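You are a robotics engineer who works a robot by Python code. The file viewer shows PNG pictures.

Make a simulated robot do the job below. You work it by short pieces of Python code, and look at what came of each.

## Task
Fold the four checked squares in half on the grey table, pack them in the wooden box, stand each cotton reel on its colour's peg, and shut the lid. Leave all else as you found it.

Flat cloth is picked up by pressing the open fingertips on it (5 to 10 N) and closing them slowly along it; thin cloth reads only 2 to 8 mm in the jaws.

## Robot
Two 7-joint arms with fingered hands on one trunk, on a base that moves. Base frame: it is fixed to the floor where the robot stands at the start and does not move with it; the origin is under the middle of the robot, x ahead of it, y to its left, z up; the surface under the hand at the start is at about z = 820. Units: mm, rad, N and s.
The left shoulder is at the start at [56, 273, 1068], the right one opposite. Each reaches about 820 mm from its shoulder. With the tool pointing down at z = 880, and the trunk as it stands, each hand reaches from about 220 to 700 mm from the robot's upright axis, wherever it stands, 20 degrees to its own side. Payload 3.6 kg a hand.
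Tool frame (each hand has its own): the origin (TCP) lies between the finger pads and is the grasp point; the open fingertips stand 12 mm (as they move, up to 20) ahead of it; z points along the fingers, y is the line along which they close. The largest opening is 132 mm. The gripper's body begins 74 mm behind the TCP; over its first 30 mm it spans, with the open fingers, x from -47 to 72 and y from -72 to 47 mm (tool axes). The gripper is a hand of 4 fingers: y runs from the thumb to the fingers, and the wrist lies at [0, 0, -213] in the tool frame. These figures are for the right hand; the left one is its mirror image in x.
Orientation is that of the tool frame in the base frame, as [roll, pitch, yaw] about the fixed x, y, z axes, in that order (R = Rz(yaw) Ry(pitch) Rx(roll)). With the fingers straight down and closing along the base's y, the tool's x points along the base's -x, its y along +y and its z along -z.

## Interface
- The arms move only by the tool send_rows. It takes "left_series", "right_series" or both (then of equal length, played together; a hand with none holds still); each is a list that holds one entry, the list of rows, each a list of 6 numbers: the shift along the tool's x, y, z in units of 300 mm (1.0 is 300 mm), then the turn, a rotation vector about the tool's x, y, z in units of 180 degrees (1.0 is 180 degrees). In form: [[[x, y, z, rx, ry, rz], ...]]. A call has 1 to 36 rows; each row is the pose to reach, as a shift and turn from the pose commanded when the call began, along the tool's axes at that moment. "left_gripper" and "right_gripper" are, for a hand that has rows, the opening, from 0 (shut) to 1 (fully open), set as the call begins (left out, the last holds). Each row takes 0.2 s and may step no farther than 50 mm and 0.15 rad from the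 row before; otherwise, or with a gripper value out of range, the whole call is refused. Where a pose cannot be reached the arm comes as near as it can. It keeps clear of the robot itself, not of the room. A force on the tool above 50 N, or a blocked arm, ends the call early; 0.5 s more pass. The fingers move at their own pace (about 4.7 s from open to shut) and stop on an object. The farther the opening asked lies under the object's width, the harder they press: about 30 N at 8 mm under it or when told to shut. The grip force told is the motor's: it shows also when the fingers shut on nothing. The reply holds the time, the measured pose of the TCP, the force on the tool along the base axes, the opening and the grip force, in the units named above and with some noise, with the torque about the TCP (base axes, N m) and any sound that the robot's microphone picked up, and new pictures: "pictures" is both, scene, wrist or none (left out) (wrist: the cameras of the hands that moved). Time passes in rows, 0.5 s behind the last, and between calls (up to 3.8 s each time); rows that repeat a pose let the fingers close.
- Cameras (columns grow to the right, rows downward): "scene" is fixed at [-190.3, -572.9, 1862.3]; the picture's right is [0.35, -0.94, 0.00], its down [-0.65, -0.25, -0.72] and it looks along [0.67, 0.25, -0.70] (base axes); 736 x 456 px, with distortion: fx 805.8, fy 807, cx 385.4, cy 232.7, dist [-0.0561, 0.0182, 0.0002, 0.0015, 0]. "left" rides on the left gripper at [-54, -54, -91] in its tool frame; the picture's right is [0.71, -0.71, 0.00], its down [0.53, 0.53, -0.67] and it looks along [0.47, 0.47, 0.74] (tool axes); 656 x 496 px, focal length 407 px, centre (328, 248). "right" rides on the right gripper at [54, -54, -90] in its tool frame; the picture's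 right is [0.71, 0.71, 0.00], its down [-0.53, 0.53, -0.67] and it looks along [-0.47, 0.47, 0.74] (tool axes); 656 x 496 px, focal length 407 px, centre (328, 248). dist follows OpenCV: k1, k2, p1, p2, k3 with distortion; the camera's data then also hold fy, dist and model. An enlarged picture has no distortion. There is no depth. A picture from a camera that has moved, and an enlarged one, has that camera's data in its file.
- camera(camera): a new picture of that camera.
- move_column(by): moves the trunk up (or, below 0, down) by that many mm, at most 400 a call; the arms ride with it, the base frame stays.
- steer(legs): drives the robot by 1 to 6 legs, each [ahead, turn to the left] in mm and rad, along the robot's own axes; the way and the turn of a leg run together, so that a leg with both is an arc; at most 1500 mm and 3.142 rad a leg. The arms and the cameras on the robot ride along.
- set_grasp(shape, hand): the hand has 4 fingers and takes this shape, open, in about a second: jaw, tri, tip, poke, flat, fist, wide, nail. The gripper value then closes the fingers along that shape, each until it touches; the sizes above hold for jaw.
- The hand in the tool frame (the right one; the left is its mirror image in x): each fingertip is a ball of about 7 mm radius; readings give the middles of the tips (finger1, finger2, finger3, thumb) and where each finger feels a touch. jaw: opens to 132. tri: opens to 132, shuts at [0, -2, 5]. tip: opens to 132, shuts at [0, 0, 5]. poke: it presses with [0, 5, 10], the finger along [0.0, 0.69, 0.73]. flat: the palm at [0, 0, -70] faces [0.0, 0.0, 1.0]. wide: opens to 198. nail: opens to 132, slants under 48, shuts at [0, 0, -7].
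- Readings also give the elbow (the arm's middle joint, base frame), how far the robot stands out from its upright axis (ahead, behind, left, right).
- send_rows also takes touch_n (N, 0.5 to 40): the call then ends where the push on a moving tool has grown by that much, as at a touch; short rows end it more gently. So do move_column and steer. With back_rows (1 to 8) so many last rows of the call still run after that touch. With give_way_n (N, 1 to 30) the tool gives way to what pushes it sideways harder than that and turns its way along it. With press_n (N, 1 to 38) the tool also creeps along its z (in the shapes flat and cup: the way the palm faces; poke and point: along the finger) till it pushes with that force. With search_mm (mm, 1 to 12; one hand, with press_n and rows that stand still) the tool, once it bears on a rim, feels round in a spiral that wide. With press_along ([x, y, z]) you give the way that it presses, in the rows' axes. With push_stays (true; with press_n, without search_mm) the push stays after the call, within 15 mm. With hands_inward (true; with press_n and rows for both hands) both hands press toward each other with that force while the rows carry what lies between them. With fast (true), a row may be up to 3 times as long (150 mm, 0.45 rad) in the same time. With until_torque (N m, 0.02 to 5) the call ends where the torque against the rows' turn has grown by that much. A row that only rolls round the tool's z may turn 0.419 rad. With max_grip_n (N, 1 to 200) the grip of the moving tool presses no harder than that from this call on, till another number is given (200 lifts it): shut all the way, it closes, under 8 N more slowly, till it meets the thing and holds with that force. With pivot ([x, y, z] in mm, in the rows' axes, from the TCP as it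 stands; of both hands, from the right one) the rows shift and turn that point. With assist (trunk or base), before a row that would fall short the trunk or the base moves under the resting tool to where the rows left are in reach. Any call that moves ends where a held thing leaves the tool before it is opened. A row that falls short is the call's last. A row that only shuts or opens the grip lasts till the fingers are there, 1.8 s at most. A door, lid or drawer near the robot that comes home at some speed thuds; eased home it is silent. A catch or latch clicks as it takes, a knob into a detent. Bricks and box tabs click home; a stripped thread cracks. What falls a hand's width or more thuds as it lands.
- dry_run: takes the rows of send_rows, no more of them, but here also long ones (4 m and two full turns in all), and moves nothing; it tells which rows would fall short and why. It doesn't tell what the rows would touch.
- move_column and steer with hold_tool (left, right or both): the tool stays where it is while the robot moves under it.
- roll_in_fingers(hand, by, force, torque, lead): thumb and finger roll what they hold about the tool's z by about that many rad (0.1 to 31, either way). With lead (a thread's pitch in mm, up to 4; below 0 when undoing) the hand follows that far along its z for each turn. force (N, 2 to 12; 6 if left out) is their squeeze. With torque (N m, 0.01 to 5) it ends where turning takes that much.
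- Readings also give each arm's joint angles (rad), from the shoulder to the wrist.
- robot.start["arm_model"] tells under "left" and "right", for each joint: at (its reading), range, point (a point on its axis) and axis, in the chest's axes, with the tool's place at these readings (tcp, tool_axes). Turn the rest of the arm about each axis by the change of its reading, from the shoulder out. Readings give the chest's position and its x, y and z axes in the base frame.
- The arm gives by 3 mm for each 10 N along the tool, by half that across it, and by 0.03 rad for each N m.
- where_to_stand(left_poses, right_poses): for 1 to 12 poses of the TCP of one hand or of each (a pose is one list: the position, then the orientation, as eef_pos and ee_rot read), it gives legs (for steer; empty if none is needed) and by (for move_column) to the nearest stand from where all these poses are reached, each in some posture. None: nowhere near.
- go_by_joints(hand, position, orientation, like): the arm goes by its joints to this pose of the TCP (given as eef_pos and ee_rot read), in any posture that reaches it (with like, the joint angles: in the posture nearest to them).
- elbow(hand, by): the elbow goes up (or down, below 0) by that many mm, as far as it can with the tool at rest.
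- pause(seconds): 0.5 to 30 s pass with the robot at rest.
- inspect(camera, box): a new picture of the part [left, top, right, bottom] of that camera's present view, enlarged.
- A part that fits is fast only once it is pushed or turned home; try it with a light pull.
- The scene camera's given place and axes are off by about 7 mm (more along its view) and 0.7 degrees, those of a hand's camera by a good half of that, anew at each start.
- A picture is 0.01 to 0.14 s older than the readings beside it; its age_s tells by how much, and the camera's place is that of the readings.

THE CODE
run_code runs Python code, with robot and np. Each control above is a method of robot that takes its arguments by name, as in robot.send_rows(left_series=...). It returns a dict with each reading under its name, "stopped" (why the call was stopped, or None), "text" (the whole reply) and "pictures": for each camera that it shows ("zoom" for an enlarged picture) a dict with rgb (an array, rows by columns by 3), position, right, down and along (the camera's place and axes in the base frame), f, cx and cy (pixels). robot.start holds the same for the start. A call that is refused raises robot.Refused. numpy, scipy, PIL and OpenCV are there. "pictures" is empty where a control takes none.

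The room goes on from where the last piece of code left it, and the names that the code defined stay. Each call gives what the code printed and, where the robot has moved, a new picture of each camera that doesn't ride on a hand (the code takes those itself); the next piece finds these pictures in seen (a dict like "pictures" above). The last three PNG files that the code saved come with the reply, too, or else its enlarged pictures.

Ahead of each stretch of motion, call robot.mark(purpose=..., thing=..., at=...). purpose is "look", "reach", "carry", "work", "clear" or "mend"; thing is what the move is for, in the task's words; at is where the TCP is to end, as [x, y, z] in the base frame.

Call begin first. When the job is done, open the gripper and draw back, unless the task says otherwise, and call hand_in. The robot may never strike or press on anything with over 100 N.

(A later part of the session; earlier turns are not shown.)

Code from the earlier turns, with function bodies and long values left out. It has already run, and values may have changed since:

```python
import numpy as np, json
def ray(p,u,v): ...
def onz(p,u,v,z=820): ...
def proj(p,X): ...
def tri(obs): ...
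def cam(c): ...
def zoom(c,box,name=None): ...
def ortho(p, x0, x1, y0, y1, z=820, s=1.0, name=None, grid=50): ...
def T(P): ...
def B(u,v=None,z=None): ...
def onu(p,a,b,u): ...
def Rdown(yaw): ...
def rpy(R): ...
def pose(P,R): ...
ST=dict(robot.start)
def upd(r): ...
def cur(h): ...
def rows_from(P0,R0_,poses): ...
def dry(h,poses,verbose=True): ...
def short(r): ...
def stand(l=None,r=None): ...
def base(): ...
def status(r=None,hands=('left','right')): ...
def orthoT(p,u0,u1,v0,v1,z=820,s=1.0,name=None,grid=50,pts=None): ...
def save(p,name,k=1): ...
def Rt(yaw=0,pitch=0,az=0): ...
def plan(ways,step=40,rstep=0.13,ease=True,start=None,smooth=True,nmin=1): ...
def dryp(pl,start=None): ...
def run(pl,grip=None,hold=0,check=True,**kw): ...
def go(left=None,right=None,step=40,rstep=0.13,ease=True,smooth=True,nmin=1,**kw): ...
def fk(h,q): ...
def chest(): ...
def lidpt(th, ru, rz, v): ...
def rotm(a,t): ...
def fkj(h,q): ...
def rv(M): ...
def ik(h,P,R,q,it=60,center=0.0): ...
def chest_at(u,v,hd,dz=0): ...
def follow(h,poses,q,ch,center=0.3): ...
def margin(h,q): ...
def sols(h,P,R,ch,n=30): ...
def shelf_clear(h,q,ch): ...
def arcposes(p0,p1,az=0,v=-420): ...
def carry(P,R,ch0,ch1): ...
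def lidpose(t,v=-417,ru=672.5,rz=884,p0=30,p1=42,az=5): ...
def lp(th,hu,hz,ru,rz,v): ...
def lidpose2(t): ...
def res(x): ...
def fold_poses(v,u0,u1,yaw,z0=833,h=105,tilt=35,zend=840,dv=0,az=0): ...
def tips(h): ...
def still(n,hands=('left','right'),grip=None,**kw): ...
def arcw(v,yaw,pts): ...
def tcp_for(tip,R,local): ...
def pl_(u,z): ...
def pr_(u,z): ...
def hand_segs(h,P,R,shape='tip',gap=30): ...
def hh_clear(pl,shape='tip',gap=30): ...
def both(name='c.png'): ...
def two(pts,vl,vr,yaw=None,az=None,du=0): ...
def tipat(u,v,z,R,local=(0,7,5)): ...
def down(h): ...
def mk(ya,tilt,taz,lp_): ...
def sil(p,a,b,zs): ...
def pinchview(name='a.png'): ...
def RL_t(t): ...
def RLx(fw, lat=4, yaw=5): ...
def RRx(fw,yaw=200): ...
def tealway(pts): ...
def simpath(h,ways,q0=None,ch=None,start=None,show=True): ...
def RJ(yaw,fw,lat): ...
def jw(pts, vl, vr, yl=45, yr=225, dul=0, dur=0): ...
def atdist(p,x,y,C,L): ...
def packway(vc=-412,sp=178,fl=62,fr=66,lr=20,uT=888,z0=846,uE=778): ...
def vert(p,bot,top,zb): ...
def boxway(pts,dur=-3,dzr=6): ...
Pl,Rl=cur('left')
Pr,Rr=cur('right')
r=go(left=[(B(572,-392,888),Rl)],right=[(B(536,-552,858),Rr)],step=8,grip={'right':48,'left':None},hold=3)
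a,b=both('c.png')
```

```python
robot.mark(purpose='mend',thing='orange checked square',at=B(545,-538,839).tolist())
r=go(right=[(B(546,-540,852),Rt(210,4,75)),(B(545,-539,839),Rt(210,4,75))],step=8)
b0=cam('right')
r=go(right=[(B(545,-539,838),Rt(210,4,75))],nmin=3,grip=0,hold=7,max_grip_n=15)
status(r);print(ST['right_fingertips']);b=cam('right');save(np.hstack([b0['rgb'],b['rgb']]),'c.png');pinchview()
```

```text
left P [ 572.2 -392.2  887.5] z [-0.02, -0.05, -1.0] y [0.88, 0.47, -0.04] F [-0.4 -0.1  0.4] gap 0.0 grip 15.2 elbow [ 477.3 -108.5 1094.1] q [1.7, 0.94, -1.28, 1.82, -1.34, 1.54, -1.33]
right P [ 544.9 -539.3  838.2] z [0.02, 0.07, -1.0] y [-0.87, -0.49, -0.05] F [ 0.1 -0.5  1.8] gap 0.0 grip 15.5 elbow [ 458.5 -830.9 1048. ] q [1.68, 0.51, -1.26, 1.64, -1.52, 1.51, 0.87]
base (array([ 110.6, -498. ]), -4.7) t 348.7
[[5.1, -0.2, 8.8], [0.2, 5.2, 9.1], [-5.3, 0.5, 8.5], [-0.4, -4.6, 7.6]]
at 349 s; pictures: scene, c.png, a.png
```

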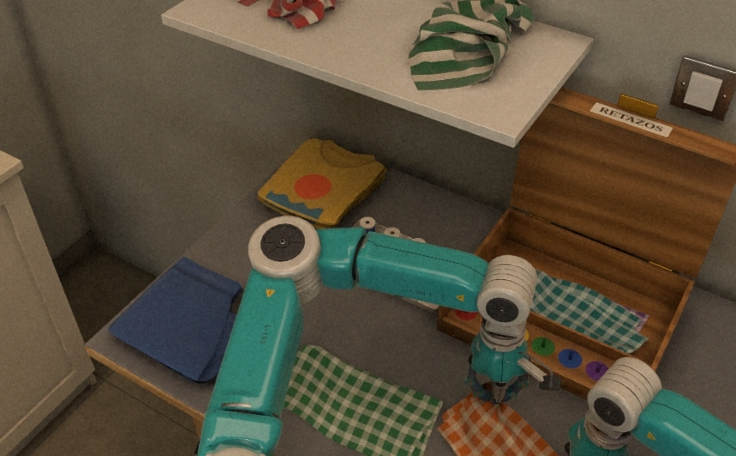

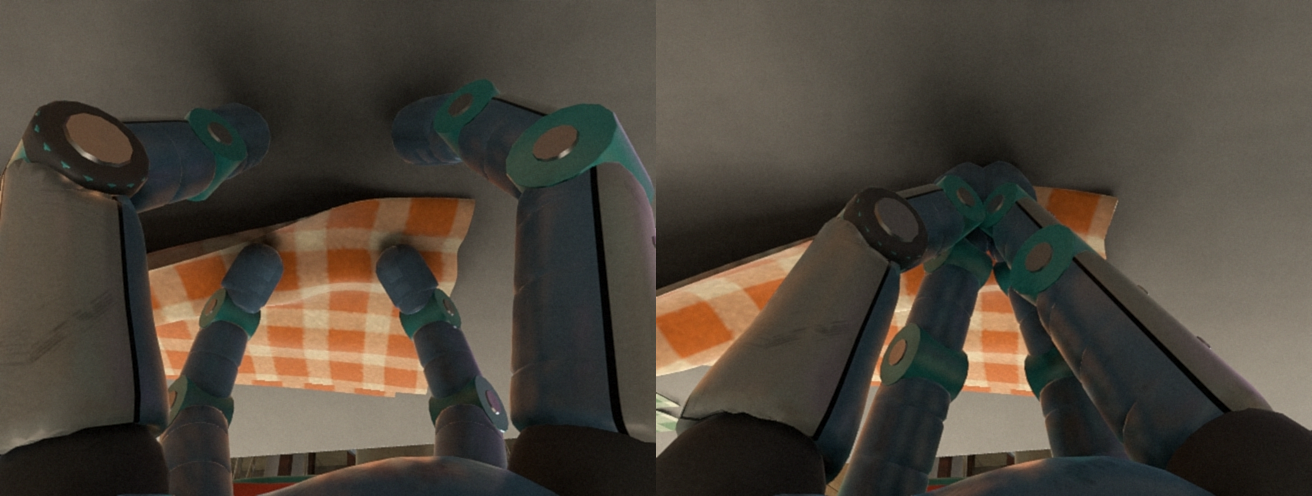

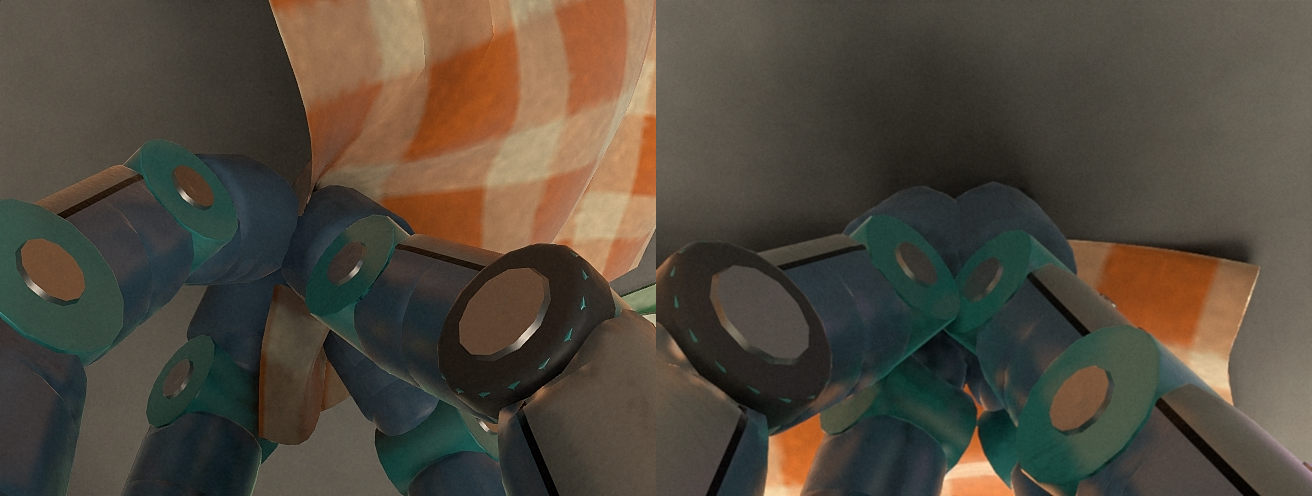

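```python
robot.mark(purpose='mend',thing='orange checked square',at=B(530,-535,838).tolist())
Pl,Rl=cur('left');RRq=Rt(210,4,75)
r=go(left=[(B(568,-392,892),Rl),(B(560,-391,898),Rl)],right=[(B(545,-539,856),RRq),(B(531,-535,862),RRq)],step=5,grip={'right':58,'left':None},hold=2)
status(r);a,b=both('c.png')
save(orthoT(b,460,620,-620,-460,830,4,grid=10),'a.png')
save(zoom('scene',[420,370,600,456]),'b.png')
```

```text
left P [ 561.1 -390.6  898. ] z [-0.02, -0.05, -1.0] y [0.88, 0.47, -0.04] F [-0.3  0.5  0.9] gap 0.0 grip 15.1 elbow [ 474.9 -105.  1099. ] q [1.72, 0.96, -1.27, 1.86, -1.31, 1.55, -1.3]
right P [ 531.1 -535.3  861.6] z [0.02, 0.07, -1.0] y [-0.87, -0.5, -0.05] F [0.6 0.  0.6] gap 57.4 grip 0.1 elbow [ 458.5 -830.  1062. ] q [1.71, 0.52, -1.24, 1.68, -1.48, 1.54, 0.91]
base (array([ 110.6, -498. ]), -4.7) t 351.4
at 351 s; pictures: scene, c.png, a.png, b.png
```

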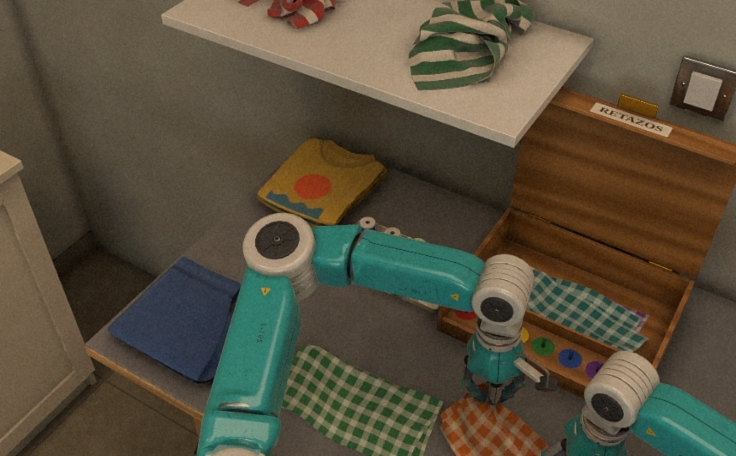

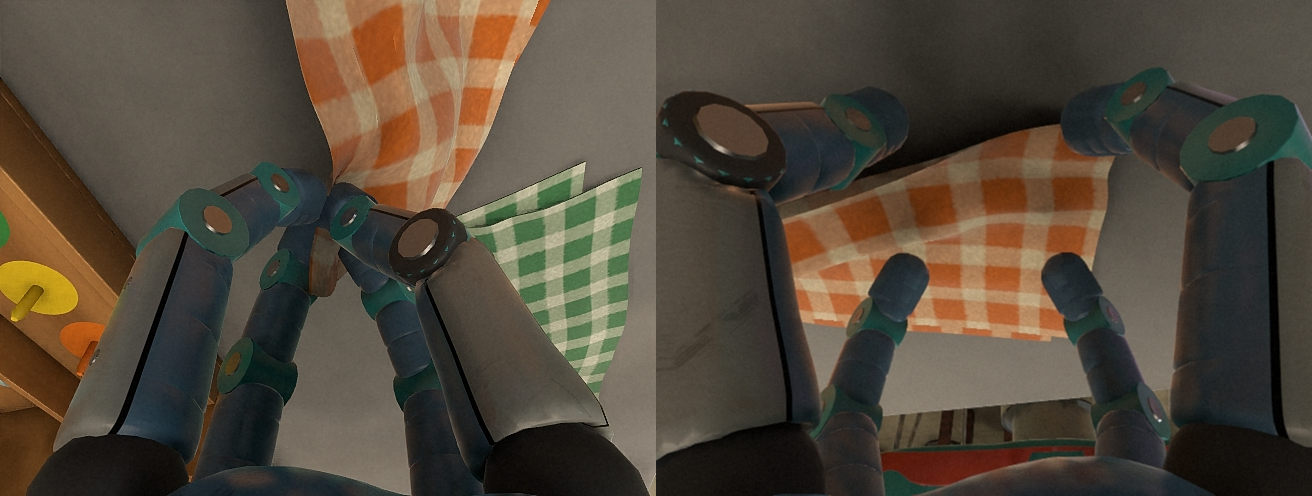

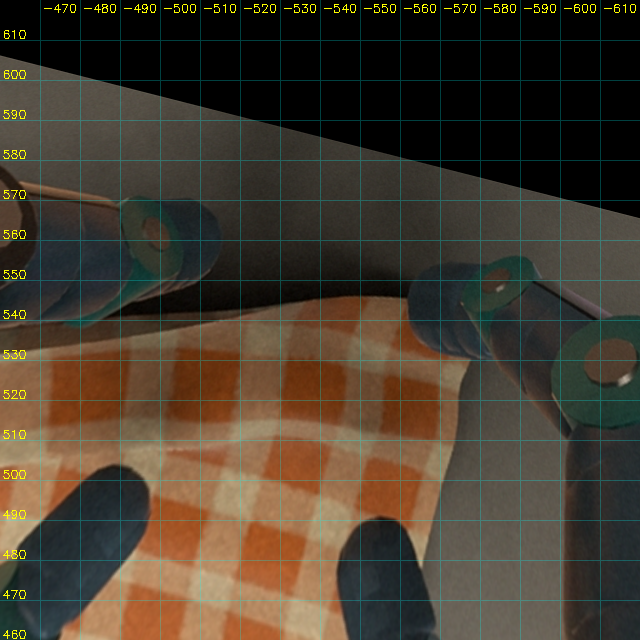

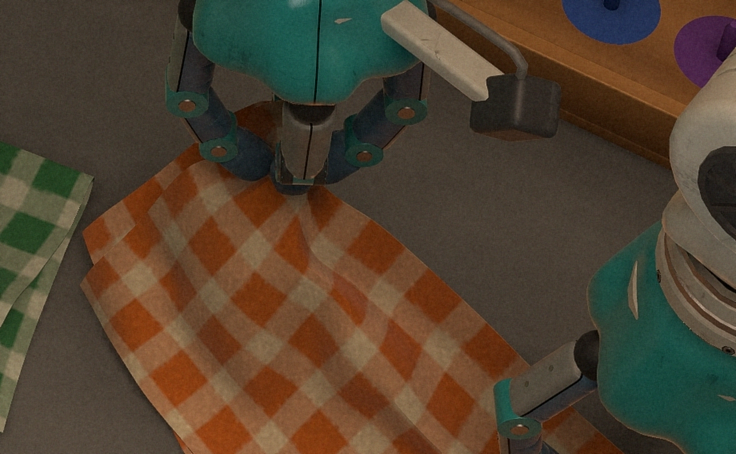

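```python
RRq=Rt(220,4,85)
r=go(right=[(B(534,-533,850),Rt(217,4,82)),(B(534,-533,836),RRq)],step=8,rstep=0.06)
r=still(3,hands=('right',),press_n=4);status(r,('right',));b0=cam('right');save(b0,'c.png')
```

```text
right P [ 533.8 -532.6  836.3] z [0.0, 0.07, -1.0] y [-0.77, -0.64, -0.05] F [-0.2 -0.   5. ] gap 57.4 grip 0.0 elbow [ 459.9 -827.5 1044.9] q [1.67, 0.5, -1.26, 1.66, -1.52, 1.51, 0.72]
base (array([ 110.6, -498. ]), -4.7) t 353.6
at 354 s; pictures: scene, c.png
```

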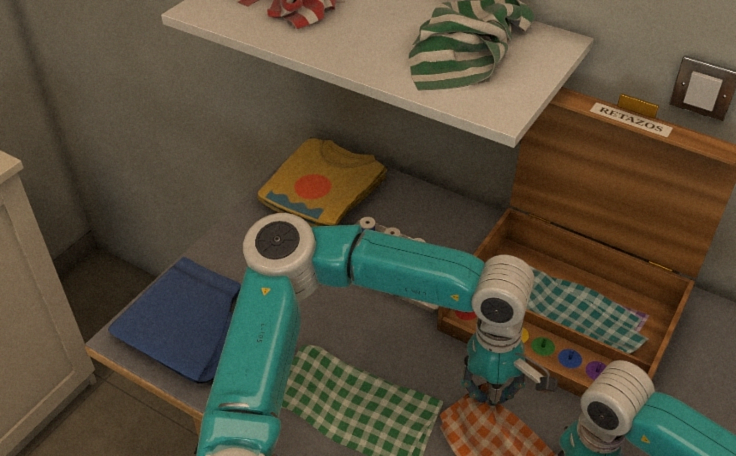

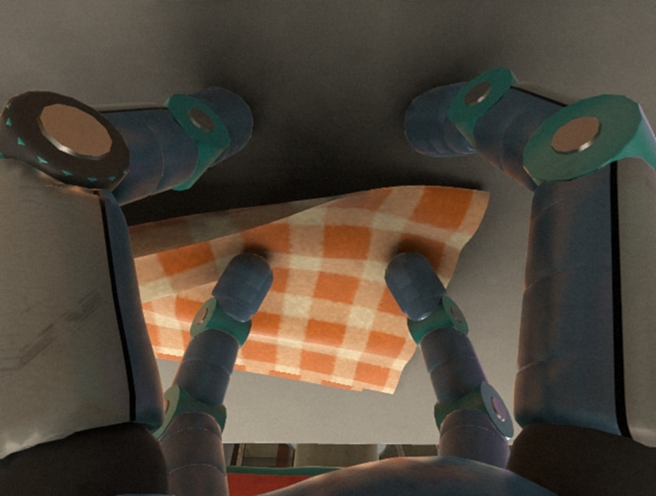

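```python
r=still(2,hands=('right',),grip=0,press_n=4,max_grip_n=15);status(r);print(ST['right_fingertips']);pinchview();both('c.png')
```

```text
left P [ 560.4 -391.3  897.9] z [-0.02, -0.05, -1.0] y [0.88, 0.47, -0.04] F [-0.1 -0.1  0.5] gap 0.0 grip 14.7 elbow [ 474.9 -105.1 1099.1] q [1.72, 0.96, -1.27, 1.86, -1.31, 1.55, -1.3]
right P [ 534.3 -532.8  838.7] z [0.01, 0.07, -1.0] y [-0.77, -0.64, -0.05] F [ 1.  -0.   3.2] gap 0.0 grip 15.0 elbow [ 459.1 -828.7 1047.1] q [1.67, 0.5, -1.26, 1.66, -1.52, 1.52, 0.72]
base (array([ 110.6, -498. ]), -4.7) t 356.9
[[7.2, 0.3, 10.2], [-0.1, 9.0, 7.7], [-12.7, 0.6, 5.1], [0.8, -3.4, 7.5]]
at 357 s; pictures: scene, a.png, c.png
```

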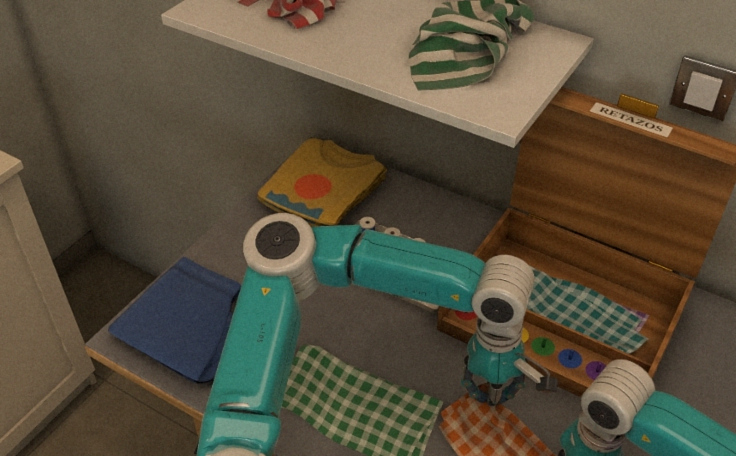

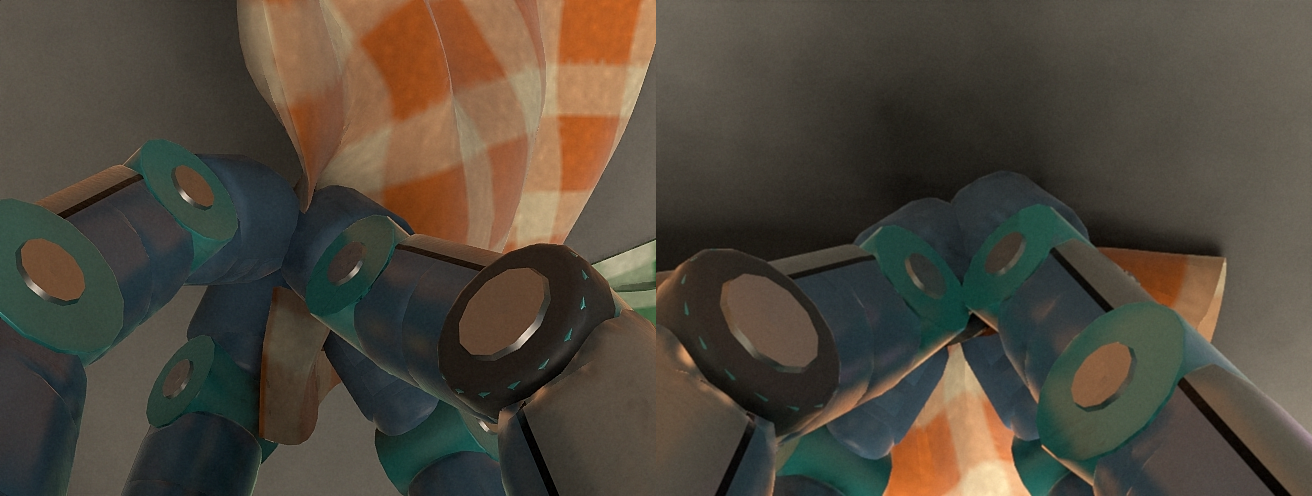

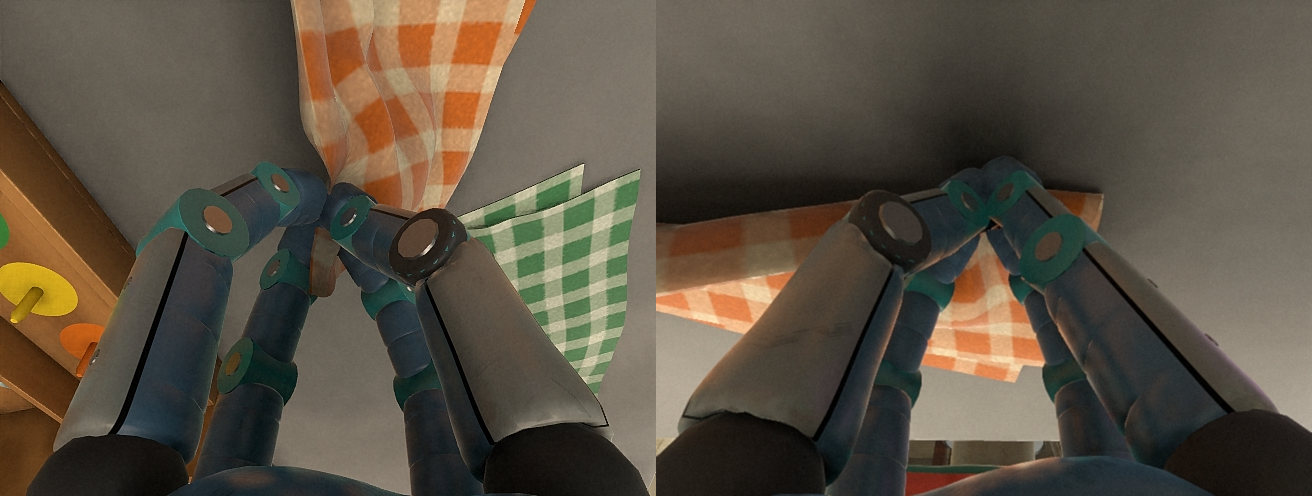

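```python
robot.mark(purpose='carry',thing='orange checked square',at=B(560,-375,960).tolist())
pl=plan(dict(left=[(B(558,-388,915),Rt(31,4,-90)),(B(556,-378,950),RJ(37,5,-4))],right=[(B(538,-539,890),RJ(221,1,5)),(B(548,-533,952),RJ(223,5,6))]),step=20);print(hh_clear(pl,'jaw',0))
r=run(pl);status(r);both('c.png');zoom('scene',[420,330,640,456],'b.png');
```

```text
-0.3
left P [ 555.2 -377.9  950.8] z [0.08, -0.07, -0.99] y [0.8, 0.6, 0.02] F [-0.4 -1.1  0.7] gap 0.0 grip 14.9 elbow [ 455.   -86.3 1132.2] q [1.81, 1.06, -1.23, 1.94, -1.29, 1.56, -1.12]
right P [ 547.9 -532.8  951. ] z [0.08, 0.11, -0.99] y [-0.72, -0.68, -0.13] F [0.4 1.3 0.2] gap 0.0 grip 15.5 elbow [ 450.9 -828.4 1108. ] q [1.83, 0.56, -1.13, 1.61, -1.4, 1.62, 0.63]
base (array([ 110.6, -498. ]), -4.7) t 358.7
at 359 s; pictures: scene, c.png, b.png
```

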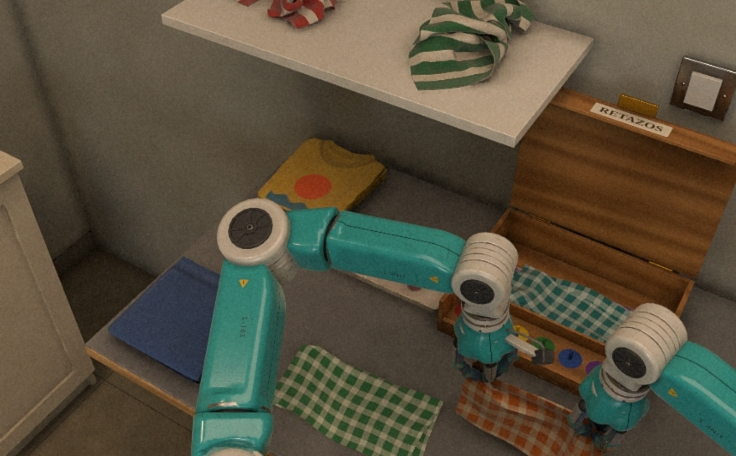

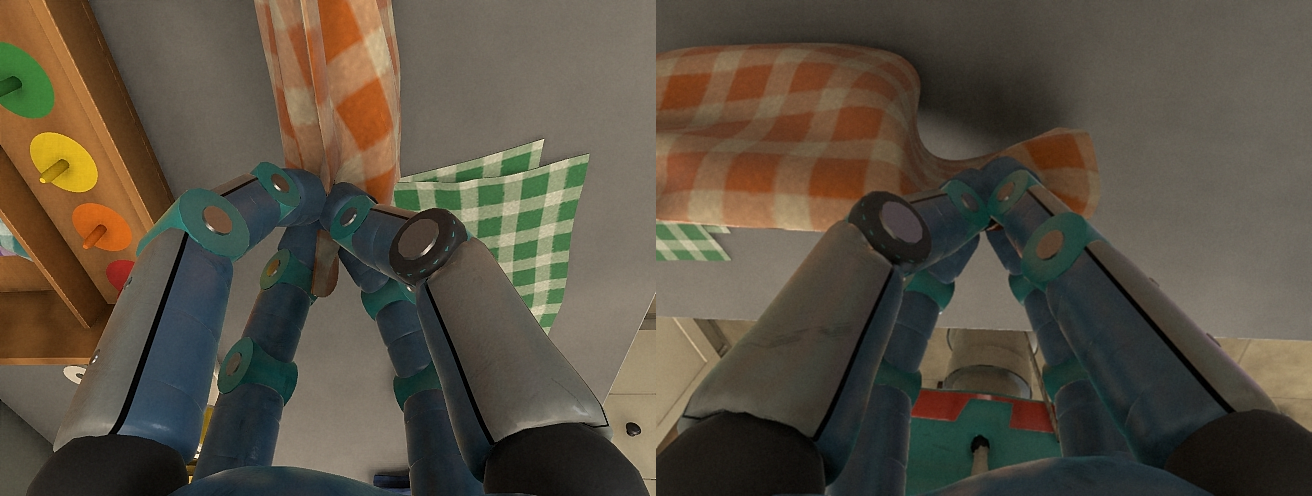

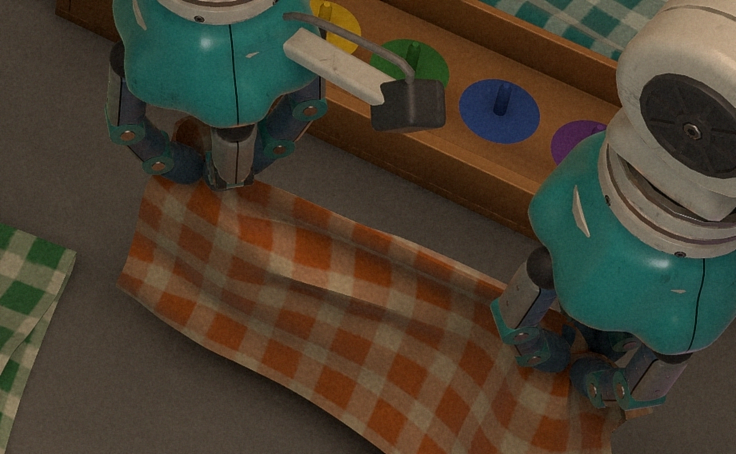

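```python
VL,VR=-324,-478
robot.mark(purpose='carry',thing='orange checked square',at=B(812,VL,892).tolist())
inn=[(600,1005,16,8),(700,1022,35,15),(810,1016,52,20),(868,1004,59,23),(882,992,61,24)]
w=boxway(inn,dur=-3,dzr=5);w['left'][0]=(B(600,VL-32,1005),RJ(42,16,-3));w['right'][0]=(B(596,VR-32,1008),RJ(224,17,8))
q,out=simpath('left',w['left'],show=False);print('shelf',[round(o[2]) for o in out])
pl=plan(w,step=30);print(hh_clear(pl,'jaw',0))
r=run(pl,hold=1);status(r);a,b=both('c.png');s=zoom('scene',[420,180,736,420],'b.png')
```

```text
shelf [114, 65, 38, 37, 62]
7.2
left P [ 881.9 -323.4  994.1] z [0.88, 0.0, -0.48] y [0.34, 0.71, 0.62] F [-0.6 -1.8  1.4] gap 0.0 grip 14.5 elbow [ 484.3 -123.6 1089. ] q [1.7, 0.89, -1.37, 1.31, -2.33, 0.97, -1.19]
right P [ 878.6 -476.1  998. ] z [0.88, 0.32, -0.35] y [-0.15, -0.51, -0.85] F [0.6 3.9 0.5] gap 0.0 grip 15.3 elbow [ 455.2 -712.5 1058. ] q [1.8, 0.15, -1.26, 0.59, -2.22, 0.55, 0.32]
base (array([ 110.6, -498. ]), -4.7) t 362.8
at 363 s; pictures: scene, c.png, b.png
```

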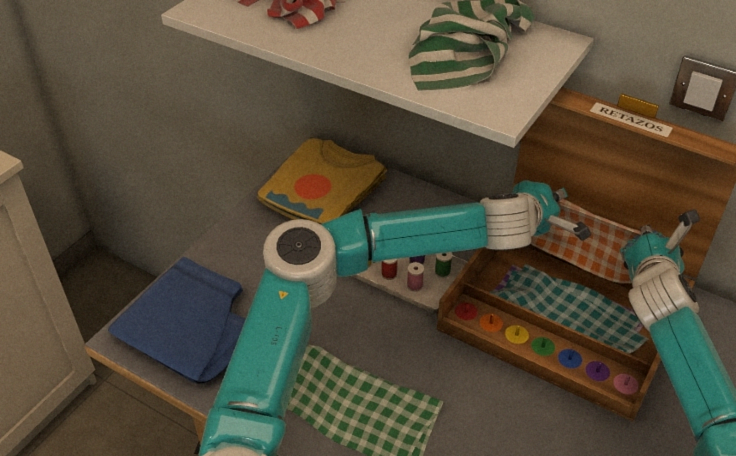

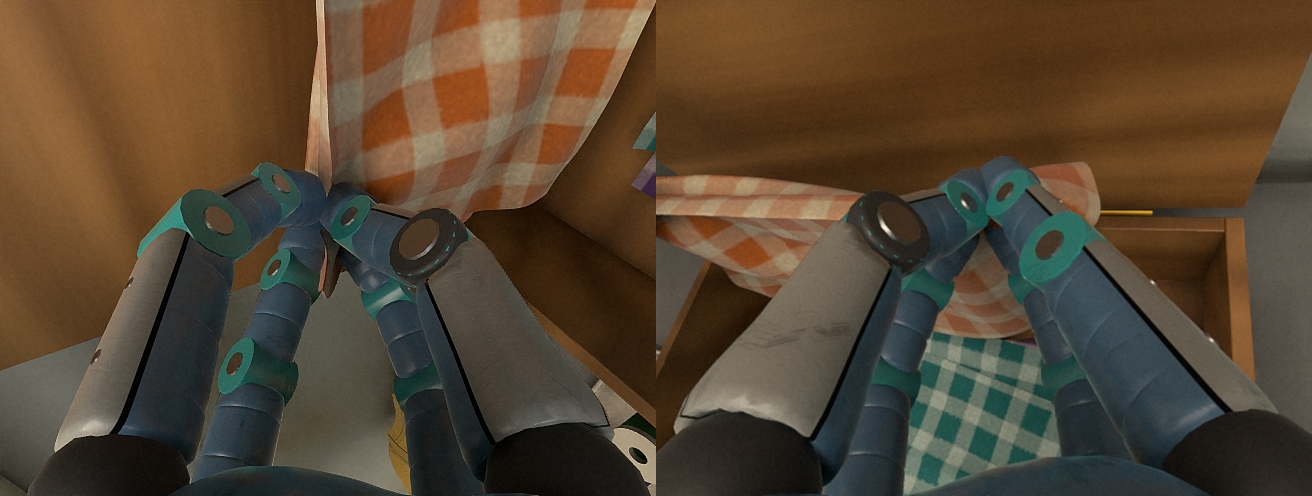

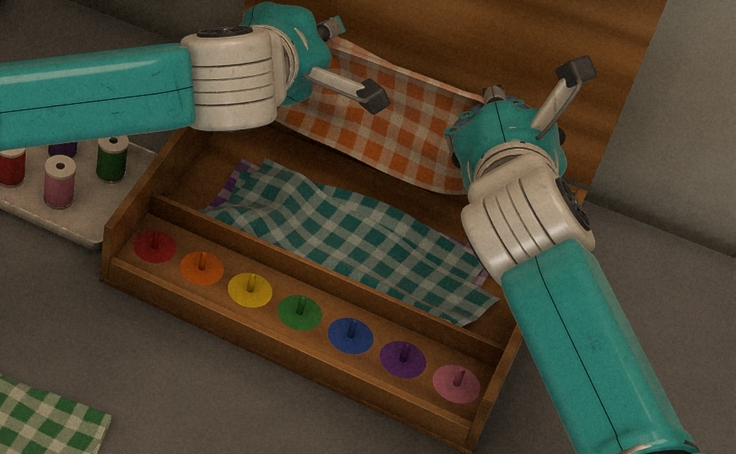

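```python
VL,VR=-327,-476
lay=[(880,958,60,24),(860,924,53,22),(834,899,44,19),(812,888,36,16)]
pl=plan(boxway(lay,dur=-2,dzr=8),step=18,rstep=0.1);print(hh_clear(pl,'jaw',0))
r=run(pl,hold=1)
status(r);a,b=both('c.png');s=zoom('scene',[420,180,736,420],'b.png')
```

```text
9.3
left P [ 812.1 -326.5  886.4] z [0.59, 0.0, -0.81] y [0.57, 0.71, 0.41] F [-0.2  0.3  0.3] gap 0.0 grip 14.7 elbow [ 485.2 -118.3 1068.9] q [1.63, 0.89, -1.36, 1.38, -1.96, 1.17, -1.32]
right P [ 809.8 -478.   895.5] z [0.62, 0.26, -0.74] y [-0.49, -0.61, -0.62] F [0.4 0.8 0.4] gap 0.0 grip 14.5 elbow [ 457.7 -722.  1043. ] q [1.74, 0.17, -1.23, 0.72, -1.93, 0.95, 0.14]
base (array([ 110.6, -498. ]), -4.7) t 367.6
at 368 s; pictures: scene, c.png, b.png
```

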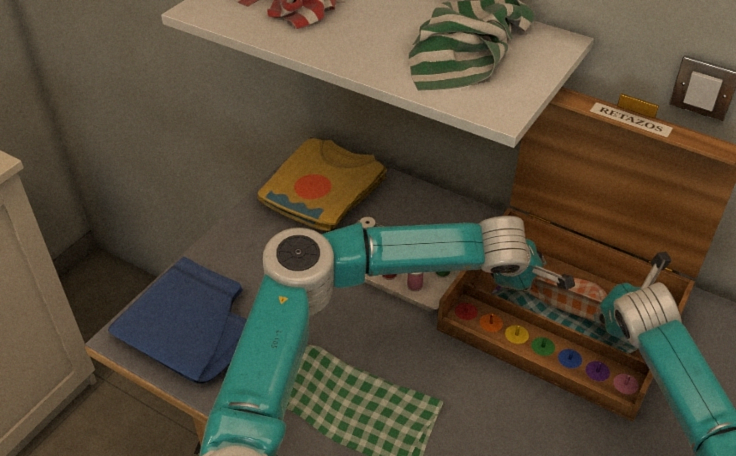

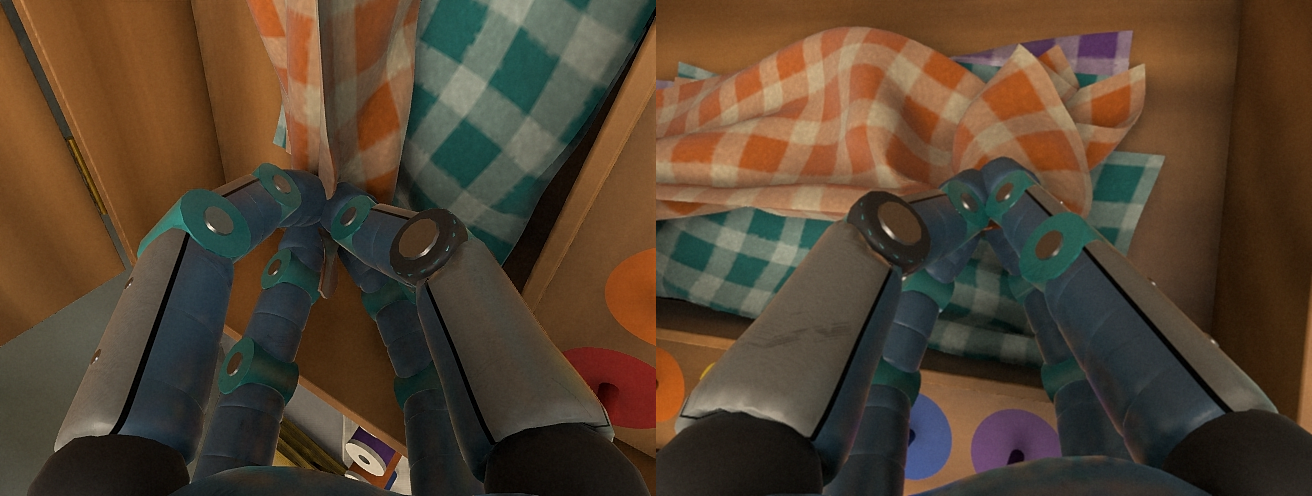

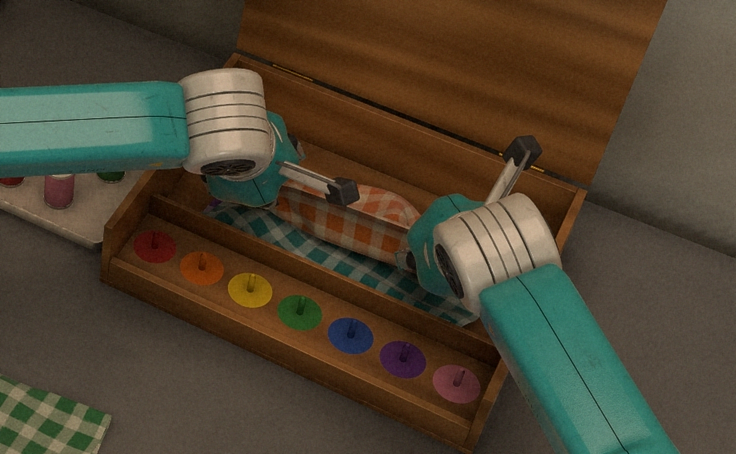

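```python
robot.mark(purpose='mend',thing='orange checked square',at=B(660,VL,1015).tolist())
w=dict(left=[(B(815,VL,950),RJ(45,42,0)),(B(785,VL,1005),RJ(45,42,0)),(B(720,VL,1020),RJ(45,34,0)),(B(650,VL,1015),RJ(45,24,0))],
       right=[(B(813,VR,957),RJ(225,45,17)),(B(783,VR,1010),RJ(225,44,16)),(B(718,VR,1025),RJ(225,35,10)),(B(648,VR-2,1019),RJ(225,25,5))])
pl=plan(w,step=30);print(hh_clear(pl,'jaw',0))
q,out=simpath('left',w['left'],show=False);print('shelf',[round(o[2]) for o in out])
r=run(pl,hold=1);status(r);a,b=both('c.png');s=zoom('scene',[420,220,736,440],'b.png')
```

```text
-5.6
shelf [55, 28, 34, 58]
left P [ 649.8 -326.8 1015. ] z [0.41, -0.0, -0.91] y [0.65, 0.71, 0.29] F [-0.1  1.4  0.5] gap 0.0 grip 15.2 elbow [ 438.  -71. 1151.] q [1.89, 1.14, -1.24, 1.81, -1.55, 1.58, -1.18]
right P [ 649.1 -478.5 1019.2] z [0.42, 0.09, -0.9] y [-0.63, -0.69, -0.36] F [ 0.5 -0.   0.5] gap 0.0 grip 15.1 elbow [ 443.2 -752.5 1141.9] q [2.01, 0.36, -1.16, 1.2, -1.68, 1.56, 0.42]
base (array([ 110.6, -498. ]), -4.7) t 370.9
at 371 s; pictures: scene, c.png, b.png
```

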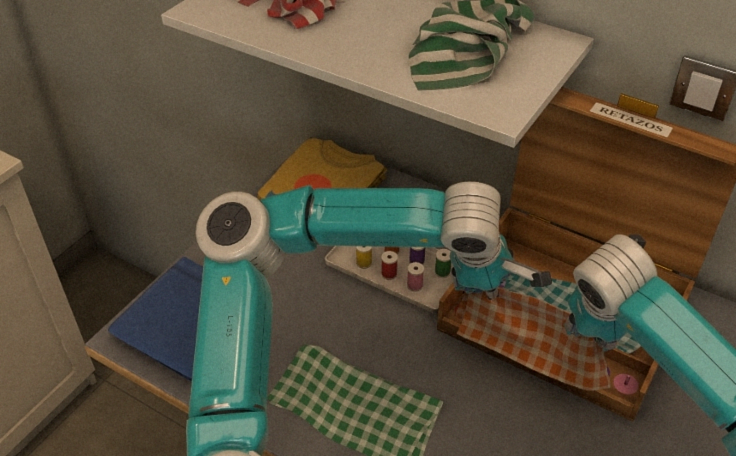

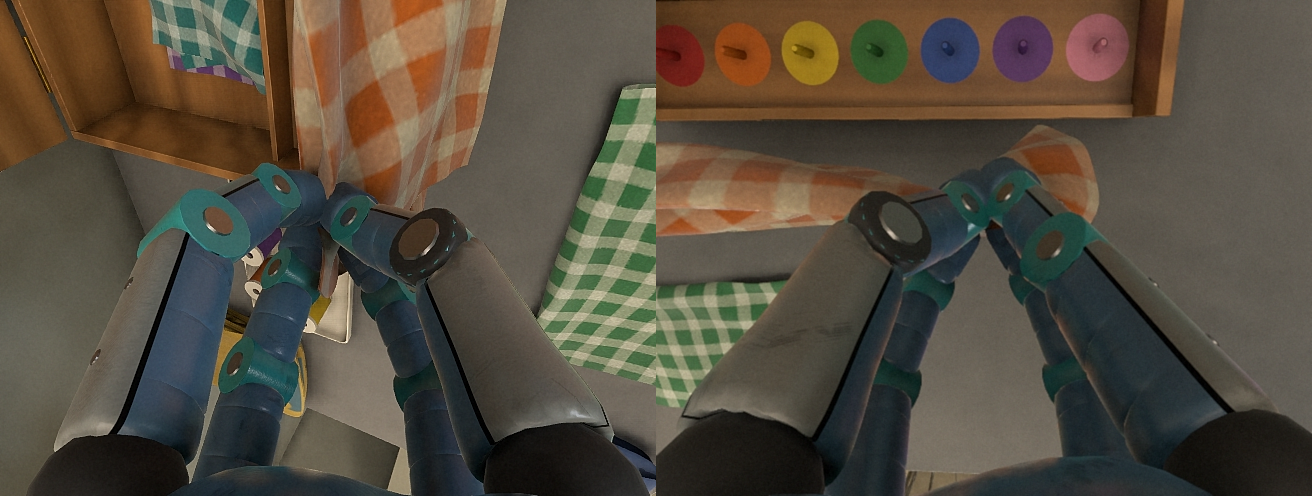

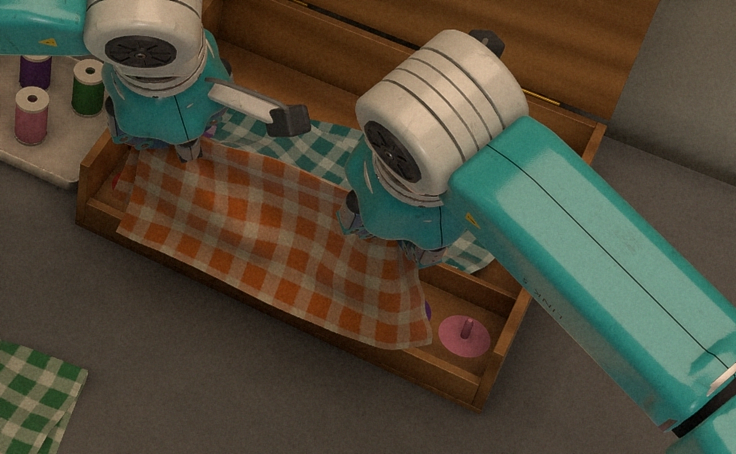

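```python
robot.mark(purpose='carry',thing='orange checked square',at=B(650,-250,1015).tolist())
r=upd(robot.steer(legs=[[-220,-0.25],[0,0.64],[218,-0.31]]));status(r);print(r['text'][:600])
```

```text
left P [ 632.3 -209.1 1015.5] z [0.41, 0.03, -0.91] y [0.59, 0.75, 0.29] F [0.1 1.  0.1] gap 0.0 grip 15.1 elbow [ 402.5   29.  1151.1] q [1.88, 1.14, -1.24, 1.81, -1.55, 1.58, -1.18]
right P [ 642.7 -360.  1019.5] z [0.41, 0.12, -0.9] y [-0.58, -0.74, -0.36] F [0.4 0.2 0.4] gap 0.0 grip 14.9 elbow [ 458.7 -648.9 1142. ] q [2.01, 0.36, -1.16, 1.2, -1.68, 1.56, 0.42]
base (array([ 103.2, -423.6]), -0.5) t 376.6
t: 376.6
left_eef_pos: [584.2, -319.8, 1015.5]
left_ee_rot: [2.834, 0.295, 2.204]
left_force: [0.3, 1.0, 0.1]
left_ft_torque: [-0.16, 0.04, -0.04]
left_finger_gap: 0.0
left_grip_force: 15.1
left_shape: jaw
left_fingertips: [[-9.2, 0.6, 5.7], [-0.4, 5.9, 9.6], [12.3, 0.3, 6.6], [0.2, -4.2, 7.0]]
left_joint angles: [1.885, 1.136, -1.236, 1.808, -1.548, 1.585, -1.178]
left_elbow: [401.1, -44.1, 1151.1]
right_eef_pos: [567.2, -470.1, 1019.5]
right_ee_rot: [-2.765, -0.239, -0.939]
right_force: [0.4, 0.1, 0.4]
right_ft_torque: [-0.02, 0.06, 0.01]
right_finger_gap: 0.0
right_grip_force: 14.9
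right_sh
at 377 s; pictures: scene
```

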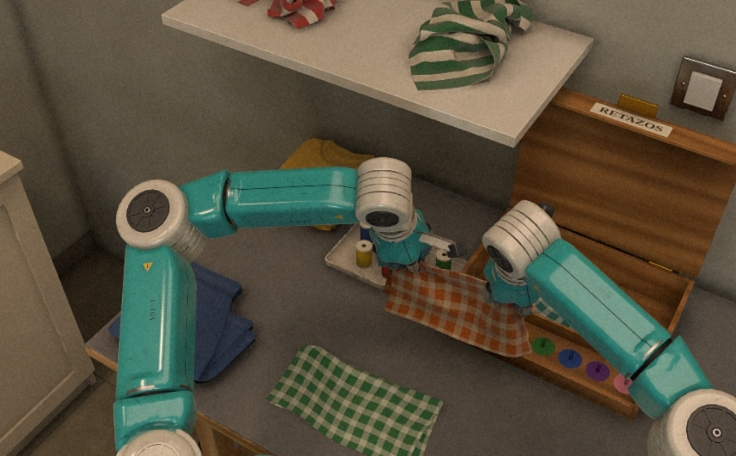

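```python
VL,VR=-326,-477
def boxway(pts,dur=-2,dzr=4,ll=-3):
    return dict(left=[(B(u,VL,z),RJ(45,f,ll)) for u,z,f,lr in pts],right=[(B(u+dur,VR,z+dzr),RJ(225,f+1,lr)) for u,z,f,lr in pts])
inn=[(700,1020,36,7),(810,1018,54,8),(880,1010,66,8),(900,998,70,8)]
lay=[(897,968,69,8),(872,949,62,8),(845,925,53,7),(820,903,44,7),(802,889,35,6)]
w=boxway(inn+lay);w['left'][0]=(B(700,VL+40,1020),RJ(47,36,0));w['right'][0]=(B(702,VR+40,1024),RJ(227,36,7))
for h in w: print(h);simpath(h,w[h])
pl=plan(w,step=30);print(hh_clear(pl,'jaw',0),dryp(pl))
```

```text
left
   [ 700. -286. 1020.] err 0 marg 0.55 shelf 69 dq 0.17 [2.07, 0.93, -1.53, 1.64, -1.66, 1.29, -1.11] [ 425.1  -38.3 1184.7]
   [ 810. -326. 1018.] err 0 marg 0.76 shelf 44 dq 0.07 [2.0, 0.72, -1.6, 1.34, -2.0, 1.01, -1.07] [ 456.7  -90.8 1154.1]
   [ 880. -326. 1010.] err 0 marg 0.64 shelf 45 dq 0.10 [1.96, 0.59, -1.75, 1.09, -2.22, 0.77, -0.94] [ 470.2 -126.7 1130.7]
   [ 900. -326.  998.] err 0 marg 0.54 shelf 85 dq 0.11 [1.94, 0.53, -1.81, 1.0, -2.32, 0.69, -0.83] [ 475.  -141.2 1116.9]
   [ 897. -326.  968.] err 0 marg 0.50 shelf 97 dq 0.04 [1.91, 0.52, -1.85, 1.02, -2.36, 0.69, -0.75] [ 477.4 -141.2 1107.4]
   [ 872. -326.  949.] err 0 marg 0.57 shelf 108 dq 0.07 [1.91, 0.57, -1.8, 1.13, -2.23, 0.76, -0.86] [ 475.6 -126.2 1111.9]
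   [ 845. -326.  925.] err 0 marg 0.71 shelf 107 dq 0.08 [1.89, 0.6, -1.72, 1.19, -2.07, 0.84, -1.01] [ 475.2 -114.5 1109.1]
   [ 820. -326.  903.] err 0 marg 0.87 shelf 105 dq 0.08 [1.85, 0.62, -1.65, 1.21, -1.92, 0.93, -1.14] [ 476.  -108.  1102.3]
   [ 802. -326.  889.] err 0 marg 0.95 shelf 96 dq 0.08 [1.82, 0.6, -1.58, 1.16, -1.76, 1.04, -1.29] [ 478.  -110.4 1094.4]
right
   [ 702. -437. 1024.] err 0 marg 0.58 shelf 104 dq 0.17 [2.1, 0.61, -1.48, 1.39, -1.64, 1.24, 0.46] [ 445.6 -718.7 1180.2]
   [ 808. -477. 1022.] err 0 marg 0.82 shelf 132 dq 0.07 [2.02, 0.63, -1.6, 1.28, -2.0, 0.95, 0.55] [ 456.6 -730.7 1153.5]
   [ 878. -477. 1014.] err 0 marg 0.66 shelf 159 dq 0.11 [1.98, 0.48, -1.75, 1.0, -2.2, 0.71, 0.68] [ 467.8 -691.8 1126.9]
   [ 898. -477. 1002.] err 0 marg 0.56 shelf 179 dq 0.11 [1.95, 0.42, -1.82, 0.9, -2.3, 0.63, 0.79] [ 471.5 -675.9 1111.1]
   [ 895. -477.  972.] err 0 marg 0.52 shelf 187 dq 0.04 [1.92, 0.41, -1.86, 0.92, -2.35, 0.62, 0.87] [ 473.7 -676.4 1101.5]
   [ 870. -477.  953.] err 0 marg 0.58 shelf 194 dq 0.07 [1.92, 0.47, -1.8, 1.04, -2.22, 0.69, 0.76] [ 473.  -693.3 1108. ]
   [ 843. -477.  929.] err 0 marg 0.73 shelf 191 dq 0.09 [1.9, 0.5, -1.73, 1.11, -2.05, 0.79, 0.6] [ 473.3 -703.6 1106.7]
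   [ 818. -477.  907.] err 0 marg 0.88 shelf 190 dq 0.08 [1.87, 0.52, -1.65, 1.13, -1.9, 0.88, 0.46] [ 474.6 -711.4 1100.1]
   [ 800. -477.  893.] err 0 marg 0.90 shelf 182 dq 0.08 [1.85, 0.5, -1.58, 1.07, -1.75, 1.0, 0.3] [ 476.3 -706.4 1092.3]
-5.1 every row is in reach
at 377 s; pictures: scene
```

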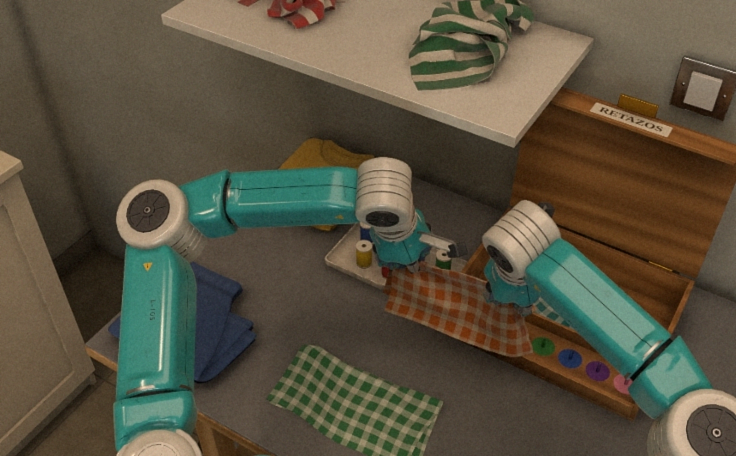

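```python
robot.mark(purpose='carry',thing='orange checked square',at=B(802,VL,889).tolist())
r=go(left=w['left'][:4],right=w['right'][:4],step=30,hold=1)
status(r);a,b=both('c.png');s=zoom('scene',[420,180,736,420],'b.png')
```

```text
left P [ 900.6 -326.5  997.7] z [0.94, -0.04, -0.34] y [0.27, 0.72, 0.64] F [-1.   1.6  0.9] gap 0.0 grip 15.7 elbow [ 482.8 -126.1 1073. ] q [1.76, 0.54, -1.41, 1.0, -2.49, 0.83, -1.06]
right P [ 898.3 -476.8 1001.9] z [0.94, 0.11, -0.32] y [-0.17, -0.65, -0.74] F [0.5 1.4 0.6] gap 0.0 grip 15.0 elbow [ 479.9 -692.7 1062.9] q [1.75, 0.42, -1.34, 0.9, -2.53, 0.78, 0.52]
base (array([ 103.2, -423.6]), -0.5) t 380.2
at 380 s; pictures: scene, c.png, b.png
```

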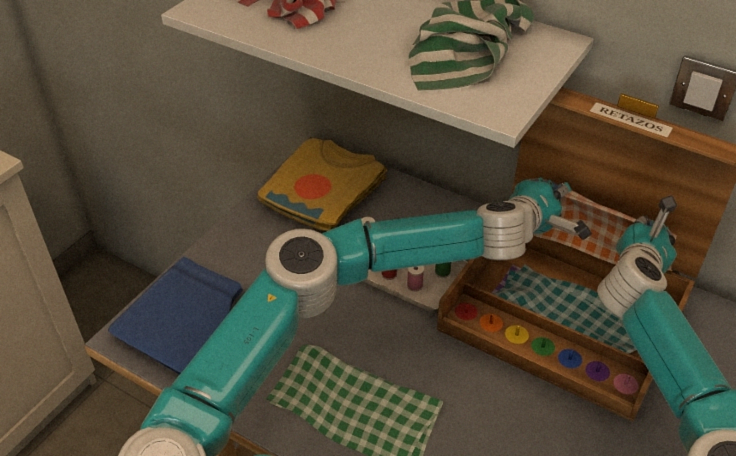

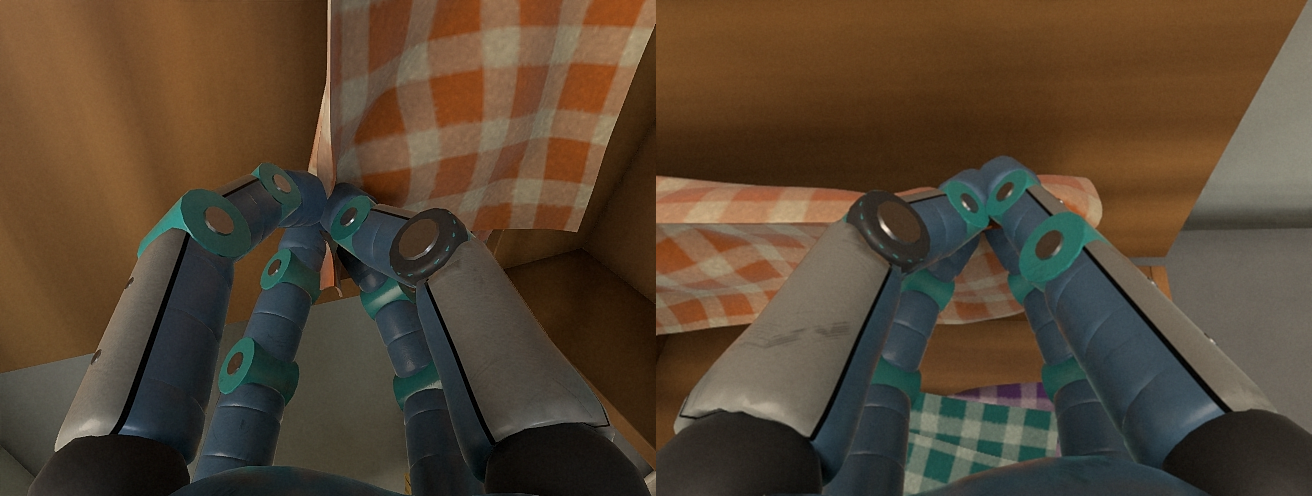

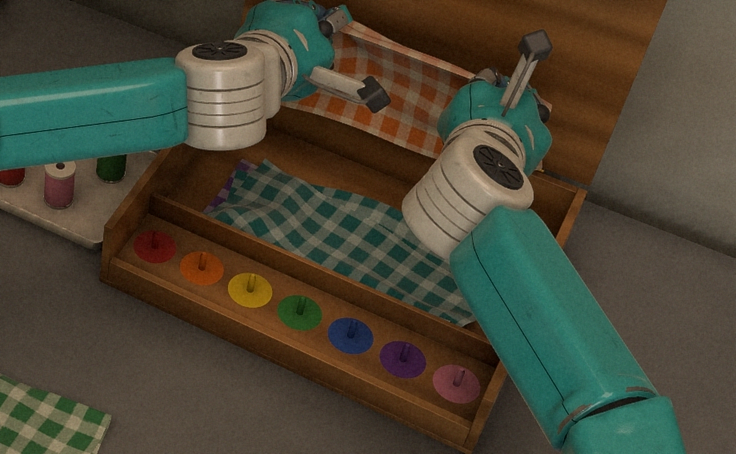

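```python
VL,VR=-327,-479
lay=[(892,966,68,8),(870,944,62,8),(844,921,53,7),(819,901,44,7),(801,888,36,6)]
pl=plan(boxway(lay,dzr=5),step=18,rstep=0.1)
r=run(pl,hold=1)
status(r);a,b=both('c.png');s=zoom('scene',[420,180,736,420],'b.png')
```

```text
left P [ 800.5 -327.6  888.3] z [0.59, -0.05, -0.81] y [0.58, 0.72, 0.38] F [-0.5  1.1  0.8] gap 0.0 grip 15.1 elbow [ 481.  -100.9 1064. ] q [1.71, 0.6, -1.36, 1.19, -1.96, 1.15, -1.3]
right P [ 798.3 -478.7  893.6] z [0.6, 0.1, -0.79] y [-0.54, -0.68, -0.49] F [0.2 0.5 0.4] gap 0.0 grip 15.2 elbow [ 480.6 -719.2 1053.1] q [1.7, 0.49, -1.28, 1.12, -2.01, 1.16, 0.28]
base (array([ 103.2, -423.6]), -0.5) t 382.9
at 383 s; pictures: scene, c.png, b.png
```

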